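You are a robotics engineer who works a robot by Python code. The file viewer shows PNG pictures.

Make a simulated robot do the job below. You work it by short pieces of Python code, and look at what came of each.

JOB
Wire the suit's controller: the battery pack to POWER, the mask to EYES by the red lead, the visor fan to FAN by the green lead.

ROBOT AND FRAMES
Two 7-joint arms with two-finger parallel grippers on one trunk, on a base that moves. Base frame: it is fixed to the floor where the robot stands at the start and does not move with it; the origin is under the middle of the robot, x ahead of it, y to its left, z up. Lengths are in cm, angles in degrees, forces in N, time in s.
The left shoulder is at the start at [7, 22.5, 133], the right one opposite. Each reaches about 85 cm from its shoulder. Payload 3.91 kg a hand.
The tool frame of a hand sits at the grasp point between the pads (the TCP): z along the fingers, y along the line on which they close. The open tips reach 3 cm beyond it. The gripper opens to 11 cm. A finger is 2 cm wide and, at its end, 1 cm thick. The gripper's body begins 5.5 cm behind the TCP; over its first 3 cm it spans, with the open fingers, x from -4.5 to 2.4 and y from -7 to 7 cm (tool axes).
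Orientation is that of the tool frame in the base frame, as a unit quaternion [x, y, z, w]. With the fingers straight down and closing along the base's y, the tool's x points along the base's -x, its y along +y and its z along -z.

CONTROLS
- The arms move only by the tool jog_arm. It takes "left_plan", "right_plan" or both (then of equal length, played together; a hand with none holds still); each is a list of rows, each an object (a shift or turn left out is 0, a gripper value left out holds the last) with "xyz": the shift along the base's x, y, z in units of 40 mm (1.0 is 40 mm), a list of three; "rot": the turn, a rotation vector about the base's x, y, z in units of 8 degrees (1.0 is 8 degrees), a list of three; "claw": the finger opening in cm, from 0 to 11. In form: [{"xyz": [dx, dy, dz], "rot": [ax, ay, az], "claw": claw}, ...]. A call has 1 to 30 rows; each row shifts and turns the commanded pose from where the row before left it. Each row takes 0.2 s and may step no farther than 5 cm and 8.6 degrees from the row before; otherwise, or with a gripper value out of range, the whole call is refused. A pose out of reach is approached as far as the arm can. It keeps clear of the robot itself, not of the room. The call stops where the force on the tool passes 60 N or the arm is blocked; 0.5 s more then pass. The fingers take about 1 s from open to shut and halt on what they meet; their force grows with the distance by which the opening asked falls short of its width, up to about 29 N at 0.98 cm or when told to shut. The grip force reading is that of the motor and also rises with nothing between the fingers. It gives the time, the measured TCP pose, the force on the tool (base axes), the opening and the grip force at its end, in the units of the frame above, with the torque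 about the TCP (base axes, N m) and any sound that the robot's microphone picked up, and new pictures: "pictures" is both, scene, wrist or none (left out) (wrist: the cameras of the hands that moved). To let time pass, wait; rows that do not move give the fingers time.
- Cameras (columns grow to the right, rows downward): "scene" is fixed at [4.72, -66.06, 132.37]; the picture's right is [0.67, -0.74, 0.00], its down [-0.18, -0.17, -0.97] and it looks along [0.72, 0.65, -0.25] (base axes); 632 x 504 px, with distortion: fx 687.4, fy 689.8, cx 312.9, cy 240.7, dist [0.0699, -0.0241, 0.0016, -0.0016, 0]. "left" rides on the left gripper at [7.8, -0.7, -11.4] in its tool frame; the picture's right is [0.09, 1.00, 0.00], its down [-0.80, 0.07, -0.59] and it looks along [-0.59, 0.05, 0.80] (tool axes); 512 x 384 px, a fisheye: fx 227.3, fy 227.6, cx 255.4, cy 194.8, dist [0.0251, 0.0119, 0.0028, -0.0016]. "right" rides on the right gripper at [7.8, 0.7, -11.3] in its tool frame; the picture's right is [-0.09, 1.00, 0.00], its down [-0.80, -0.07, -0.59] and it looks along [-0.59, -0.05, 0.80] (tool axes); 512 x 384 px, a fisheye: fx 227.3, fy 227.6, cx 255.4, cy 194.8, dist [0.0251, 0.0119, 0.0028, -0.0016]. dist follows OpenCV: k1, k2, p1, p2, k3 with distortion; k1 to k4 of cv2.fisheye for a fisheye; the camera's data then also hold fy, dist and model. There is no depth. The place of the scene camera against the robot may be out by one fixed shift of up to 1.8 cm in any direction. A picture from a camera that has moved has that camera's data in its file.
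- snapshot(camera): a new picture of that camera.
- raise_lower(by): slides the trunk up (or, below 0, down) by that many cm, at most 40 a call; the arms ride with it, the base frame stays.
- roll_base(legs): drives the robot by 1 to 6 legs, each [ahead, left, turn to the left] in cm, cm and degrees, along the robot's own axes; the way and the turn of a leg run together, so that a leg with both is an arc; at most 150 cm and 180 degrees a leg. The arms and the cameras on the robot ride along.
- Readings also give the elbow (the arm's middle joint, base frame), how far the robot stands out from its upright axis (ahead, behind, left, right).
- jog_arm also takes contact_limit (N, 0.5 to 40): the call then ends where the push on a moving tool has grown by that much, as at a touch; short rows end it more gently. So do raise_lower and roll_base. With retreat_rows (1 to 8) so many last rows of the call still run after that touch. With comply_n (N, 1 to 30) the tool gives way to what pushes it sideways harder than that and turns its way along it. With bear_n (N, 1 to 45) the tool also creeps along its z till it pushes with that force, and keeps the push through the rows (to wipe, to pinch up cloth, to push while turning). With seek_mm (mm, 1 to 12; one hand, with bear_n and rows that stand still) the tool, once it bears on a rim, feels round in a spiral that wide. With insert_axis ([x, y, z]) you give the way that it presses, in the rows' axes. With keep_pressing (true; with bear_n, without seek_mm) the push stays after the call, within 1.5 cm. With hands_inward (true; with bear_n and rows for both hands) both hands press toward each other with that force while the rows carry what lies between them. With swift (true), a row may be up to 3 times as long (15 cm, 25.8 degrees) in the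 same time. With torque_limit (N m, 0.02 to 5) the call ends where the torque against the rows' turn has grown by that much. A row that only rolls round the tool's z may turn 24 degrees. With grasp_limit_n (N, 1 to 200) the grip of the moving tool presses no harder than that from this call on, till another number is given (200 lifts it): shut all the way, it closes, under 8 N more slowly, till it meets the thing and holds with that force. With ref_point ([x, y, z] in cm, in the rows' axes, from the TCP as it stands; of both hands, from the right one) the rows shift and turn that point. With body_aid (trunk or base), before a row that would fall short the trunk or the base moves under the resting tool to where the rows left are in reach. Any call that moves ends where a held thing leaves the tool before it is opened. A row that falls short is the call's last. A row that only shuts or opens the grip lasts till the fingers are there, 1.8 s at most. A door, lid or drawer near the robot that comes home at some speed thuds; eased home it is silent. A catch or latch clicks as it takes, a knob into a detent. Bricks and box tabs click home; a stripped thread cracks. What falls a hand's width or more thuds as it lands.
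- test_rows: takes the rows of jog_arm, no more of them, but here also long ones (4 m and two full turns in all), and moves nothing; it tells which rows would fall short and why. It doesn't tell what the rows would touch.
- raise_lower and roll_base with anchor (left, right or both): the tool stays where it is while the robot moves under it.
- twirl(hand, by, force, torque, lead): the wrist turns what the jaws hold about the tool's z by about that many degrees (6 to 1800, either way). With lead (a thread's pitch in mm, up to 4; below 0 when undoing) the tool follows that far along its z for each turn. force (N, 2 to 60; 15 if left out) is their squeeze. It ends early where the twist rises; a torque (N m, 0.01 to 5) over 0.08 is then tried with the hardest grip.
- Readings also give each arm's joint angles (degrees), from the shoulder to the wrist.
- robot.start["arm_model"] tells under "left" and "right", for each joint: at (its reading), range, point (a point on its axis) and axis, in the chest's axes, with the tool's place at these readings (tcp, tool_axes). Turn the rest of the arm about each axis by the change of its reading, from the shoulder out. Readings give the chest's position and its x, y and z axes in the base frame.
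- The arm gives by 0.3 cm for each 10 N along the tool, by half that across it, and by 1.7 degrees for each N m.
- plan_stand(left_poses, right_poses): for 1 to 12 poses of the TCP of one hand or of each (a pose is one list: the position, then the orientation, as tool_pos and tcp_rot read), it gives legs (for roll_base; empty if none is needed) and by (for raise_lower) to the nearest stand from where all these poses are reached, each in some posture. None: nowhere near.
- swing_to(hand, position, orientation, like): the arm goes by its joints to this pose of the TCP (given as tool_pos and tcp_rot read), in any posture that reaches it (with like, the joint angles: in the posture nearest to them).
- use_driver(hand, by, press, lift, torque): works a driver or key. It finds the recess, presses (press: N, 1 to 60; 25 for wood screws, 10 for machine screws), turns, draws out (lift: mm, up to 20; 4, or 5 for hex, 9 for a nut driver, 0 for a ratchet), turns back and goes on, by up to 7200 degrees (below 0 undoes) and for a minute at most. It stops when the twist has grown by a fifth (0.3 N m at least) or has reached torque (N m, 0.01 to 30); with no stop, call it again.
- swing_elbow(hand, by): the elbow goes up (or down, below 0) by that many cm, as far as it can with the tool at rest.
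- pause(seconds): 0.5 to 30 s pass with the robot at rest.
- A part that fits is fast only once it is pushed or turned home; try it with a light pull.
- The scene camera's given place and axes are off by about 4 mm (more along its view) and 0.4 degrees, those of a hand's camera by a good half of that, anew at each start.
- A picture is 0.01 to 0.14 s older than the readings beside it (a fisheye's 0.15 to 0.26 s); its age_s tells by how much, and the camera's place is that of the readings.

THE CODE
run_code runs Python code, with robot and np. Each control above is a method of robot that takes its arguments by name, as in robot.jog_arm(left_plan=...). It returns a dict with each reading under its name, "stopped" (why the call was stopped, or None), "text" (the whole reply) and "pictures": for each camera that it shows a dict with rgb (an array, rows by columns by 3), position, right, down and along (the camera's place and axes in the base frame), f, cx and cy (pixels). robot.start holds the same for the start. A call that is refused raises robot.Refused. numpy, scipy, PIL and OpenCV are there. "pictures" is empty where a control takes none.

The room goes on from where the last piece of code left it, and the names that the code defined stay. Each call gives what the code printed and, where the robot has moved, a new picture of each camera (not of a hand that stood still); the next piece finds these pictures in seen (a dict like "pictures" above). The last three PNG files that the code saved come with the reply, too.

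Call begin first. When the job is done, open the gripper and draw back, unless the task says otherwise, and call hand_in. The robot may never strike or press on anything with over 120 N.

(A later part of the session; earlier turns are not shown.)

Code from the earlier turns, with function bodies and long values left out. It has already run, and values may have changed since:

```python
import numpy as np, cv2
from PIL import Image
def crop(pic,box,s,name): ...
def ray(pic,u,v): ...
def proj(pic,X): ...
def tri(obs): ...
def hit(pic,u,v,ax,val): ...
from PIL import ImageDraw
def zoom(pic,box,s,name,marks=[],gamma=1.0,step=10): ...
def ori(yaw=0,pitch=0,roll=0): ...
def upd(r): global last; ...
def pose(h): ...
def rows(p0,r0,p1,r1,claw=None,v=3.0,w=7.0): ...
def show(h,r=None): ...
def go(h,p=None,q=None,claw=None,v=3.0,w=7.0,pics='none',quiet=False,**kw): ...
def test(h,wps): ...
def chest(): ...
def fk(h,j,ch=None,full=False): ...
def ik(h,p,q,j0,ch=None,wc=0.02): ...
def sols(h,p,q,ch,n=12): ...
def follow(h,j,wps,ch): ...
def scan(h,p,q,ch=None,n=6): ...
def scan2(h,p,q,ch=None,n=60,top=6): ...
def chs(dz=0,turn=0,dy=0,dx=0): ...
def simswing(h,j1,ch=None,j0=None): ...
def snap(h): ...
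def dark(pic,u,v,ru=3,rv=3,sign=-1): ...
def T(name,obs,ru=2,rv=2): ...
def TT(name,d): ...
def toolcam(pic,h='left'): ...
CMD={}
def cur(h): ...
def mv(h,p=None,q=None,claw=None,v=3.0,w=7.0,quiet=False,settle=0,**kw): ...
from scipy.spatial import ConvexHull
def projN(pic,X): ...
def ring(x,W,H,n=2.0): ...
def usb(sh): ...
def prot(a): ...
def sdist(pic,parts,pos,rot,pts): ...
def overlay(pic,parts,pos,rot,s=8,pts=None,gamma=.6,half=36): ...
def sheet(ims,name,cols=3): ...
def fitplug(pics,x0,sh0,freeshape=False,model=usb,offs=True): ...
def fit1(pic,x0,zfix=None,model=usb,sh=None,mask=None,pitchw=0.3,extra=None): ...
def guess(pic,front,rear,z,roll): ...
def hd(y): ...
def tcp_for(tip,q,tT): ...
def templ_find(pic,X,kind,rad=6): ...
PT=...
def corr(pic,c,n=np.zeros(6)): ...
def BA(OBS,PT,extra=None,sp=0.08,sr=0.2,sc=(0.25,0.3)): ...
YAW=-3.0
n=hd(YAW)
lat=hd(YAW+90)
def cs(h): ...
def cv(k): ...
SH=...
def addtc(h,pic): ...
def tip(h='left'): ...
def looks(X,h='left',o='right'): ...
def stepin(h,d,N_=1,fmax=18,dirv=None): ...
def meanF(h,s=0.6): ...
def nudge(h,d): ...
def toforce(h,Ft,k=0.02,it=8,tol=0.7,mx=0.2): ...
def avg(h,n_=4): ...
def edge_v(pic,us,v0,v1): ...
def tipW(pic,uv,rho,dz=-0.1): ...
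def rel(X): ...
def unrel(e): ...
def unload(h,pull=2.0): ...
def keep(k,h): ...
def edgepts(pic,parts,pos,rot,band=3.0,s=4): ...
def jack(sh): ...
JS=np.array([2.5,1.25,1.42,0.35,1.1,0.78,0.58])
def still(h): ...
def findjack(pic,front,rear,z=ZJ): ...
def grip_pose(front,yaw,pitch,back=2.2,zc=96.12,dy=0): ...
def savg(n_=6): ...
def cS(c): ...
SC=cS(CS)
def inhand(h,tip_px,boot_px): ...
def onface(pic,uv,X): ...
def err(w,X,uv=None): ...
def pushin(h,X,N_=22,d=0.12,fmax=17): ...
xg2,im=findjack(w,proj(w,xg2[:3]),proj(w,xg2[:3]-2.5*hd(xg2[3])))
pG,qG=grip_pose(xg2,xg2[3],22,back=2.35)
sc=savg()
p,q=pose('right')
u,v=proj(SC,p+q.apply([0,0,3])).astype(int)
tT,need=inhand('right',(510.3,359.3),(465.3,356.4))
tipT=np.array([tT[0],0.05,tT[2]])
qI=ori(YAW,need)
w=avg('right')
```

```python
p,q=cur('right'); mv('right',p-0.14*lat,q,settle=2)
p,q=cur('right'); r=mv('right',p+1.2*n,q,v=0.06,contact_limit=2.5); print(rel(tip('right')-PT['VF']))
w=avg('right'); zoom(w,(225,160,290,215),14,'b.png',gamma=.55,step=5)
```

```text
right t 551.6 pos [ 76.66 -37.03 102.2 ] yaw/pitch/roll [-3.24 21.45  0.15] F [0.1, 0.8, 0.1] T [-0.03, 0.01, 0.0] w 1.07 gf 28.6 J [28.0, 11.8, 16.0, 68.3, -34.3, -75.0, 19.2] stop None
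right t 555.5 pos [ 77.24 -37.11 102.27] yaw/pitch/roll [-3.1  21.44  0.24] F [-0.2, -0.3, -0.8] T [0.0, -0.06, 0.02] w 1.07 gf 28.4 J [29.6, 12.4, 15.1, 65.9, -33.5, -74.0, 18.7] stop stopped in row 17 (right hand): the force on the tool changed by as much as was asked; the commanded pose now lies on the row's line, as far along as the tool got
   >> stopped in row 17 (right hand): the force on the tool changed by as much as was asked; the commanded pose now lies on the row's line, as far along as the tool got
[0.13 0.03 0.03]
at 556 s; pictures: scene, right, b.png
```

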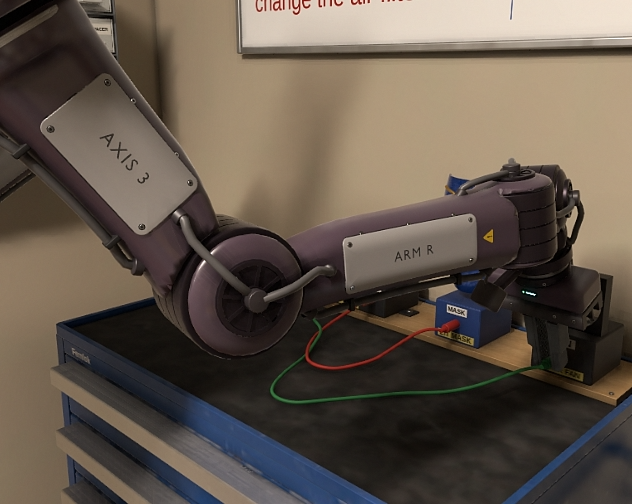

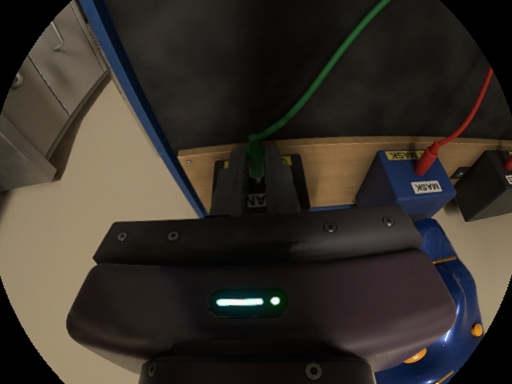

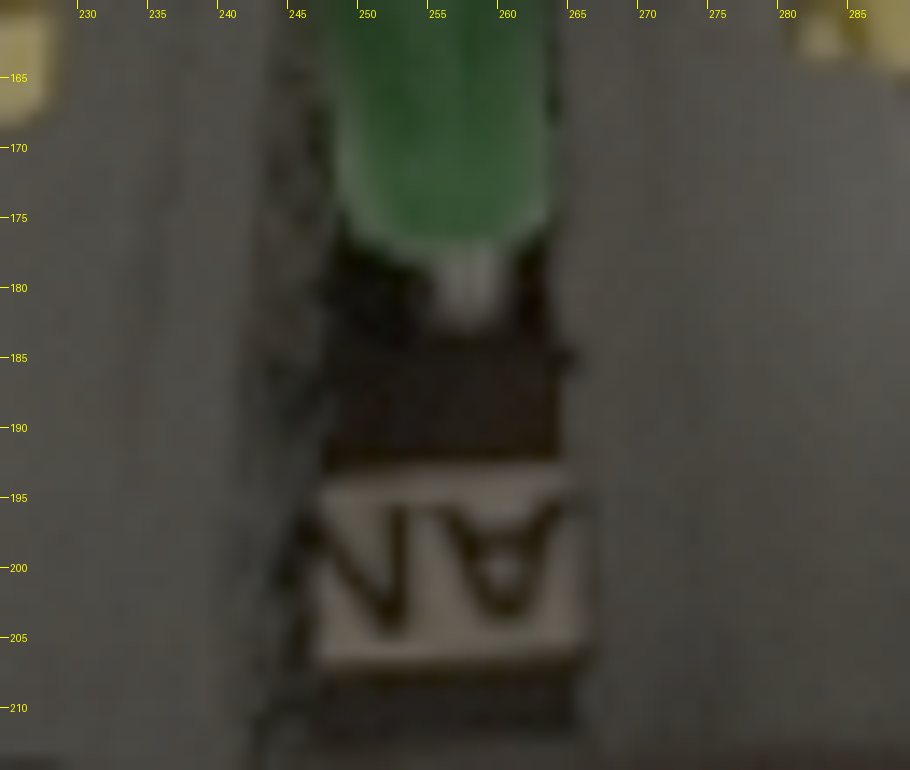

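```python
nudge('right',[0,0,-0.08])
pushin('right',PT['VF'],5,fmax=5)
w=avg('right'); zoom(w,(225,160,290,215),14,'b.png',gamma=.55,step=5)
```

```text
[0.17 0.02 0.02] F [-2.9  1.6  3.3] T [0.05, -0.03, 0.05] w 1.07  
[ 0.26  0.06 -0.05] F [-1.4  1.   1.7] T [0.03, -0.02, 0.07] w 1.07  
[ 0.31  0.06 -0.05] F [-2.2  1.4  1.4] T [0.02, 0.02, 0.07] w 1.07  
[ 0.46 -0.1   0.07] F [-3.3  1.3  1.4] T [0.04, 0.07, 0.04] w 1.07  
[ 0.68  0.04 -0.09] F [-1.8  1.9 -0.1] T [0.04, 0.04, 0.05] w 1.07
at 561 s; pictures: scene, right, b.png
```

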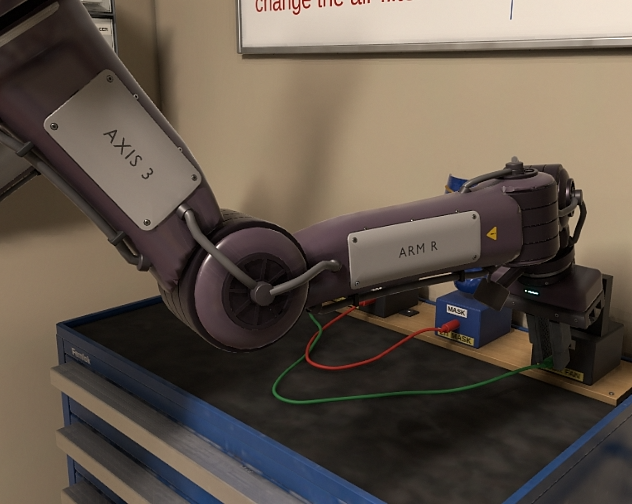

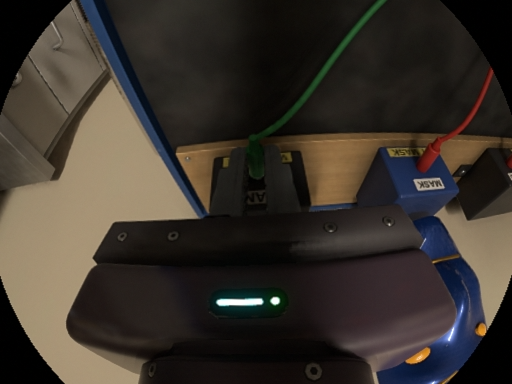

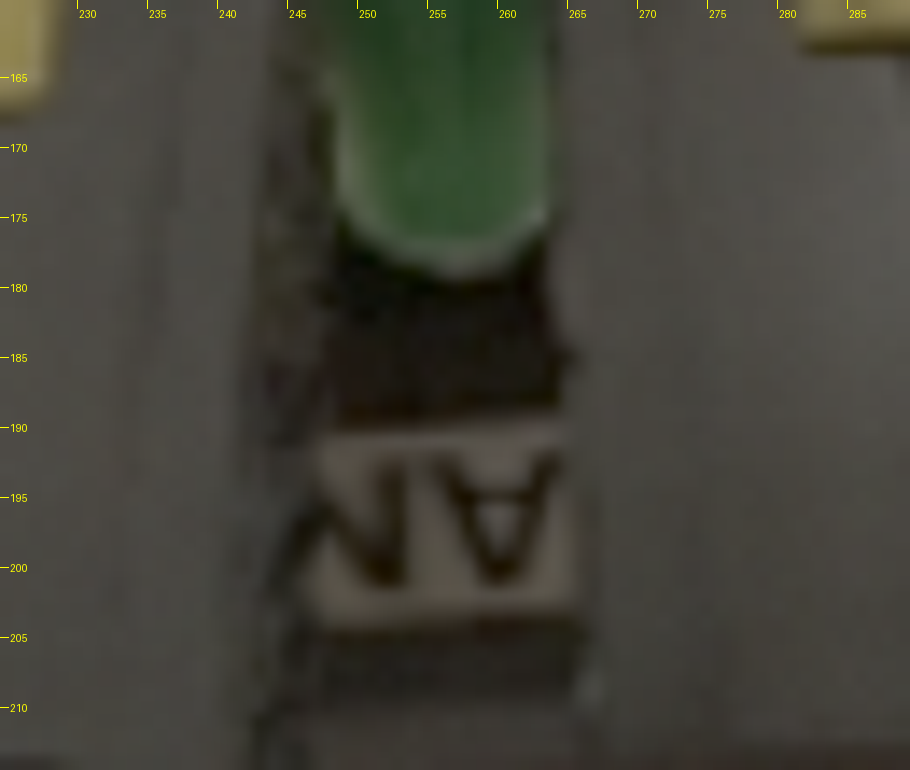

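```python
pushin('right',PT['VF'],16)
w=avg('right'); zoom(w,(220,135,295,215),12,'a.png',gamma=.55,step=5)
```

```text
[ 0.71  0.04 -0.09] F [-3.3  0.9 -0.2] T [0.03, 0.1, 0.01] w 1.07  
[ 0.89  0.06 -0.1 ] F [-6.1  1.5  1.7] T [0.03, 0.12, 0.11] w 1.07  
[ 0.81  0.04 -0.09] F [-7.9  1.4  1.8] T [0.05, 0.13, 0.04] w 1.07  
[ 1.01 -0.03 -0.15] F [-9.5  1.8  1.1] T [0.04, 0.19, 0.04] w 1.07  
[ 0.96  0.08 -0.15] F [-10.    1.5   1.5] T [0.03, 0.2, 0.01] w 1.07  
[ 1.24  0.09 -0.1 ] F [-7.9  1.8 -0.5] T [0.06, 0.2, 0.01] w 1.07  
[ 1.4  -0.02 -0.04] F [-8.1  1.5 -1.2] T [0.01, 0.25, -0.01] w 1.07  
[ 1.41 -0.03 -0.04] F [-9.2  1.7 -0.2] T [0.03, 0.24, 0.02] w 1.07  
[ 1.42 -0.04 -0.03] F [-12.1   1.8   0.6] T [0.06, 0.27, 0.06] w 1.07  
[ 1.42 -0.03 -0.03] F [-14.2   2.    0.7] T [0.04, 0.26, 0.09] w 1.07  
[ 1.41 -0.03 -0.04] F [-16.3   1.1   0.8] T [0.0, 0.32, 0.03] w 1.07  
[ 1.41 -0.03 -0.05] F [-21.9   1.9   1.7] T [0.01, 0.39, 0.04] w 1.07
at 572 s; pictures: scene, right, a.png
```

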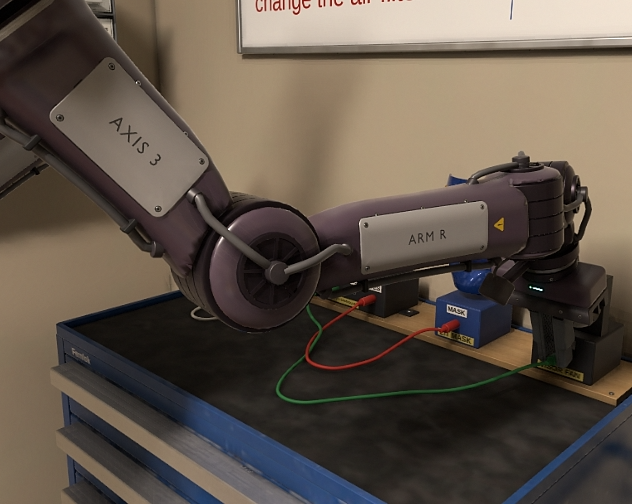

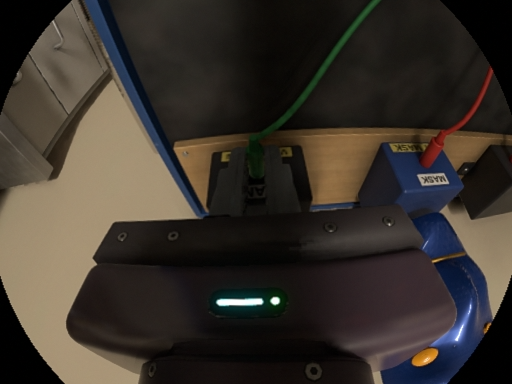

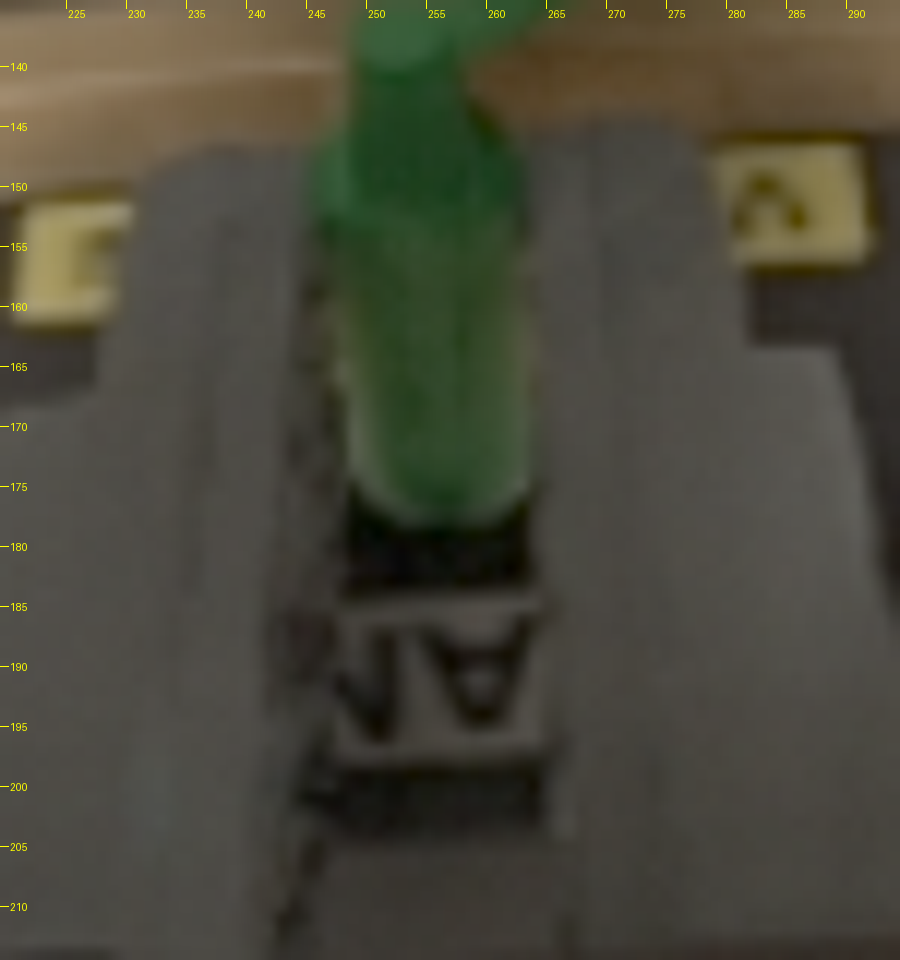

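```python
unload('right')
mv('right',claw=2.6,settle=4)
p,q=cur('right'); mv('right',p+[-1.6,0,2.4],q,v=0.7,contact_limit=4)
p,q=cur('right'); mv('right',p+[-3,0,2.5],q,v=1)
ims=[]
def cropat(pic,X,half=24,s=10):
    u,v=np.round(proj(pic,X)).astype(int); a=(255*(np.asarray(pic['rgb'])/255.)**0.55).astype(np.uint8)
    return Image.fromarray(a).crop((u-half,v-half,u+half,v+half)).resize((2*half*s,2*half*s),Image.BICUBIC)
mv('right',(72,-36,106),ori(-70,10),v=1.5,claw=4,settle=2); upd(robot.pause(seconds=.5)); w=avg('right')
ims+=[cropat(w,PT['VF']-1*n),cropat(w,PT['MASK']-1*n)]
mv('right',(71,-20,107),ori(-60,10),v=1.5,settle=2)
mv('right',(75,-8,107),ori(-80,10),v=1.5,settle=2); upd(robot.pause(seconds=.5)); w=avg('right')
ims+=[cropat(w,PT[k]-1*n) for k in ('EYE','FAN','POW')]
sheet(ims,'a.png')
```

```text
tip [ 82.2  -37.37  99.65] F [-21.8   2.4   2. ]
   tip [ 82.21 -37.37  99.66] F [-16.4   1.5   1.1]
   tip [ 82.2  -37.38  99.65] F [-12.9   0.9   0.4]
   tip [ 82.2  -37.37  99.66] F [-6.2 -0.4 -0.8]
   tip [ 82.2  -37.38  99.67] F [-3.3 -0.7  0.4]
   tip [ 82.21 -37.38  99.67] F [ 1.4  0.1 -1.2]
   tip [ 82.2  -37.37  99.67] F [ 0.3  0.5 -3.4]
   tip [ 82.21 -37.38  99.67] F [ 3.8 -0.3 -3. ]
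   tip [ 82.19 -37.38  99.66] F [-0.3 -0.7 -4.5]
right t 585.9 pos [ 78.62 -37.17 102.23] yaw/pitch/roll [-2.99 20.97  0.2 ] F [0.2, 0.3, 0.2] T [0.03, -0.04, 0.02] w 2.59 gf 0.1 J [32.5, 13.1, 13.5, 61.6, -32.1, -73.3, 18.1] stop None
right t 587.5 pos [ 76.99 -37.18 104.67] yaw/pitch/roll [-3.19 21.21 -0.22] F [0.1, 0.4, 0.2] T [0.01, 0.03, -0.02] w 2.59 gf 0.0 J [30.0, 10.9, 17.7, 69.8, -35.6, -79.0, 18.9] stop None
right t 588.7 pos [ 73.9  -37.08 107.24] yaw/pitch/roll [-3.19 21.21 -0.22] F [0.3, 0.2, 0.1] T [-0.02, -0.02, -0.01] w 2.59 gf 0.0 J [26.8, 6.2, 24.6, 80.5, -40.4, -86.6, 18.4] stop None
right t 591.2 pos [ 71.9  -36.04 106.01] yaw/pitch/roll [-69.75  10.48  -0.39] F [0.5, -1.2, 0.0] T [0.02, -0.03, -0.01] w 3.97 gf 0.1 J [28.5, 12.0, 3.4, 76.1, -2.5, -100.7, 63.9] stop None
right t 594.6 pos [ 71.05 -19.78 107.15] yaw/pitch/roll [-59.92  10.46  -0.46] F [0.0, -0.4, 0.7] T [0.0, 0.03, -0.01] w 3.97 gf 0.0 J [27.2, 4.6, -13.0, 83.3, -0.1, -105.6, 70.0] stop None
right t 597.5 pos [ 74.82  -7.92 107.28] yaw/pitch/roll [-79.51  10.41  -0.14] F [0.3, 0.7, -0.1] T [0.01, 0.01, 0.03] w 3.97 gf 0.1 J [42.3, -6.1, -26.0, 59.6, 12.3, -103.2, 90.9] stop None
at 598 s; pictures: scene, right, a.png
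```

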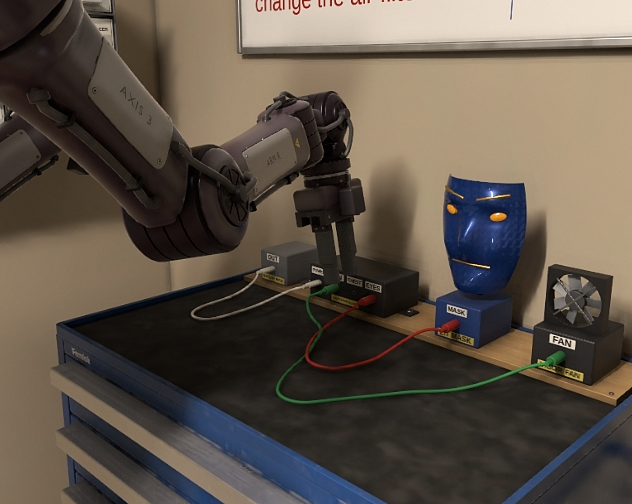

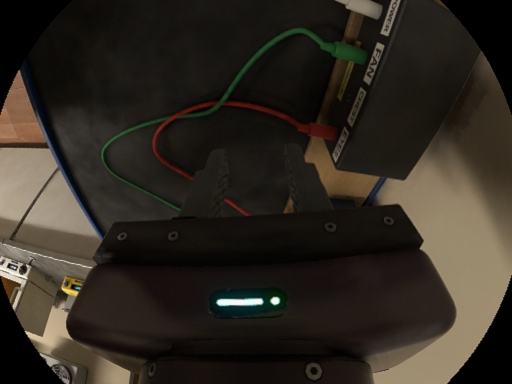

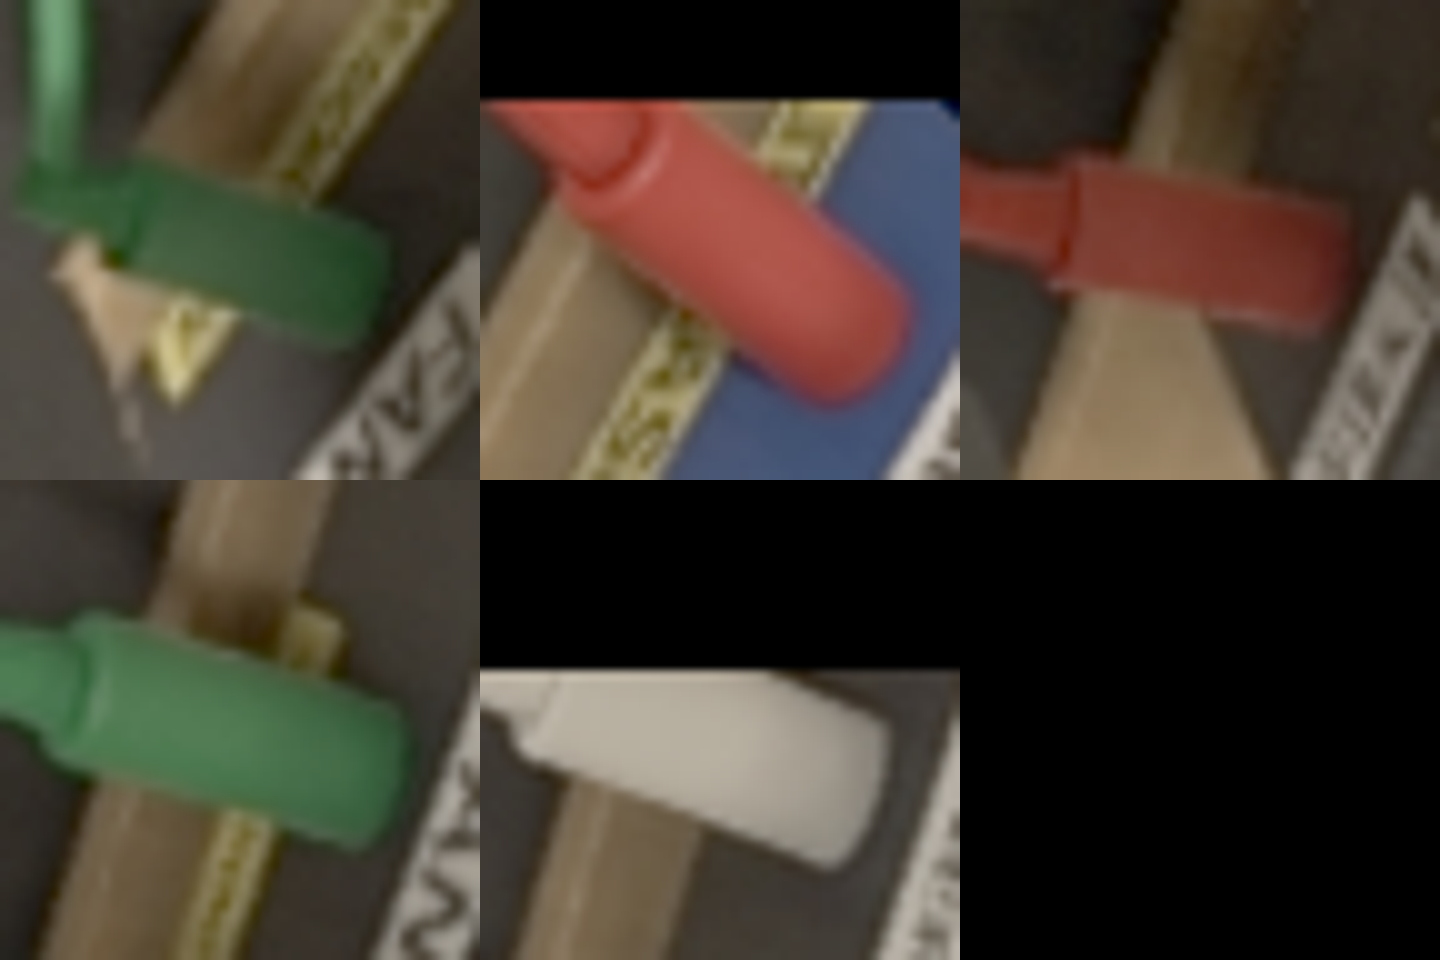

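```python
mv('right',(68,-14,109),ori(-30,18),v=1.5)
mv('right',(62,-24,111),ori(0,28),v=1.5,claw=11,settle=3)
mv('left',(62,20,113),ori(0,32),v=1.5,claw=11,settle=3)
r=upd(robot.pause(seconds=5)); print([l for l in r['text'].split('\n') if 'sound' in l.lower()])
r=upd(robot.roll_base(legs=[[-10,0,0]])); CMD.clear(); show('left',r); show('right',r)
sc=savg(4); SCp={**SC,'rgb':sc['rgb']}
ims=[]
for k in ('OUT','POW','FAN','EYE','MASK','VF'):
    parts=(usb(SH) if k in('OUT','POW') else jack(JS)); s=12; c=np.round(proj(SCp,PT[k]-1.5*n)).astype(int); box=(c[0]-18,c[1]-15,c[0]+18,c[1]+15)
    im=Image.fromarray((255*(sc['rgb']/255.)**0.6).astype(np.uint8)).crop(box).resize((36*s,30*s),Image.BICUBIC); d=ImageDraw.Draw(im)
    uv=np.array([proj(SCp,x) for x in prot([YAW,0,0]).apply(parts[0])+PT[k]]); h=uv[ConvexHull(uv).vertices]; h=(np.r_[h,h[:1]]-box[:2]+.5)*s; d.line([tuple(x) for x in h],fill=(0,255,255)); ims.append(im)
sheet(ims,'a.png'); zoom(sc,(180,160,632,420),3,'b.png',gamma=.8,step=50)
```

```text
right t 600.5 pos [ 67.73 -14.03 108.91] yaw/pitch/roll [-29.84  18.37  -0.11] F [-0.1, 0.4, 0.5] T [0.02, 0.01, 0.03] w 3.97 gf 0.1 J [19.5, 5.2, -19.2, 97.6, -12.3, -102.3, 59.4] stop None
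right t 602.8 pos [ 61.72 -24.08 110.88] yaw/pitch/roll [ 0.61 28.49 -0.39] F [0.9, 0.0, -0.5] T [0.03, -0.02, -0.03] w 11.02 gf 0.0 J [-1.1, -7.4, 12.2, 121.4, -29.7, -90.8, 15.0] stop None
left t 604.1 pos [ 61.8   20.17 113.12] yaw/pitch/roll [-0.11 31.8   0.03] F [0.8, -0.1, -1.2] T [0.01, -0.01, 0.01] w 10.97 gf 0.1 J [1.1, -7.3, 9.3, 122.8, -50.2, -91.8, 38.3] stop None
[]
left t 610.9 pos [ 51.76  20.2  113.19] yaw/pitch/roll [ 0.03 31.8   0.11] F [0.0, 0.8, -0.9] T [-0.05, 0.0, -0.01] w 10.97 gf 0.0 J [1.2, -7.2, 9.3, 122.5, -50.1, -91.8, 38.3] stop None
right t 610.9 pos [ 51.9  -23.88 110.92] yaw/pitch/roll [ 0.5  28.6  -0.36] F [0.4, 0.2, 0.2] T [0.01, -0.01, 0.03] w 11.02 gf 0.0 J [-1.0, -7.2, 11.9, 121.2, -29.6, -90.9, 15.2] stop None
at 611 s; pictures: scene, right, left, a.png, b.png
```

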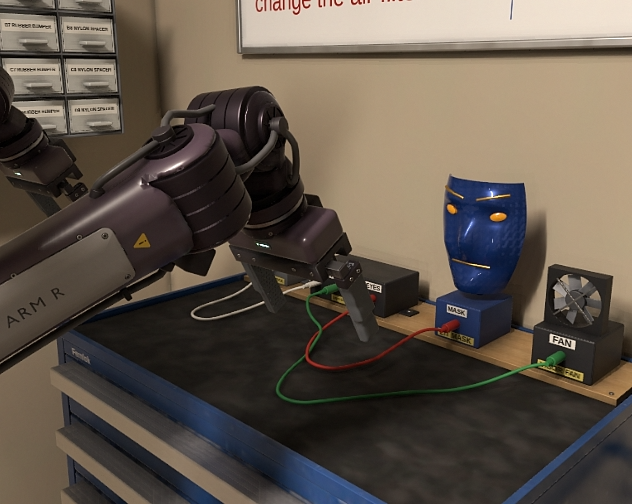

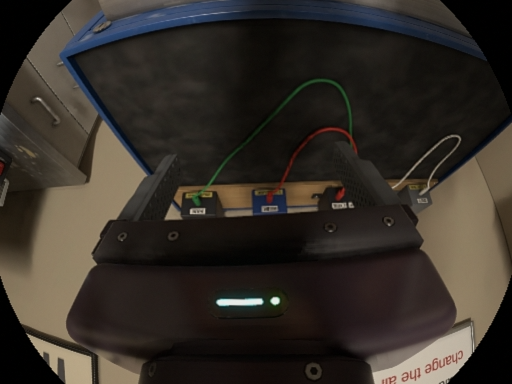

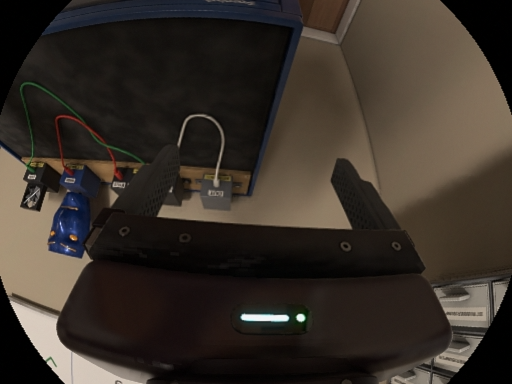

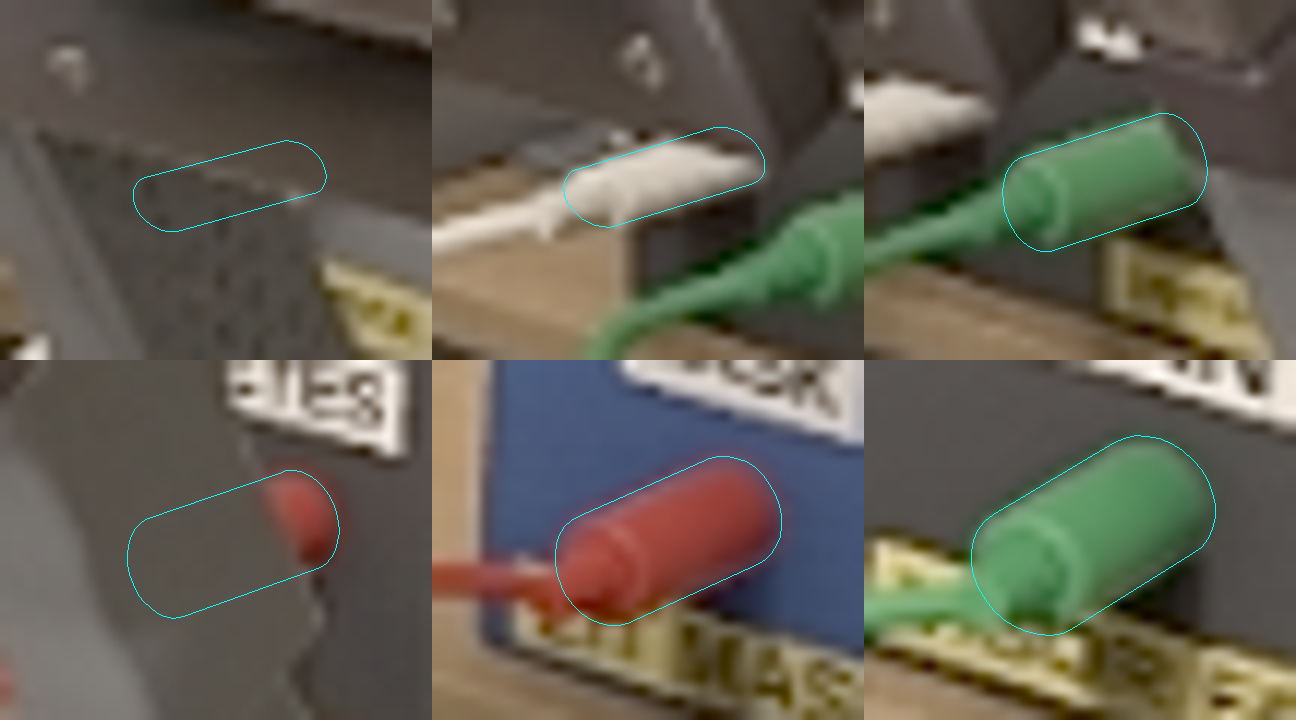

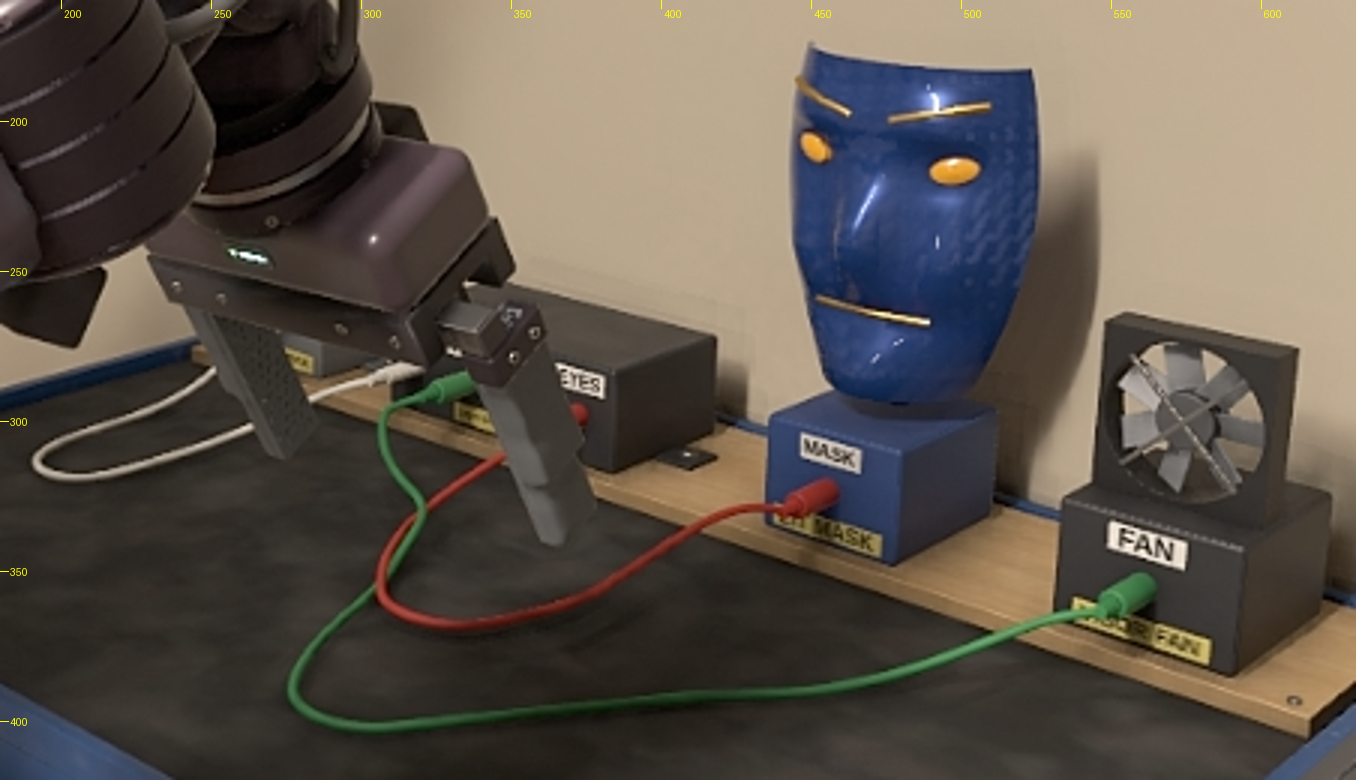

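Request:
hand_in()

```text
Handed in.
```

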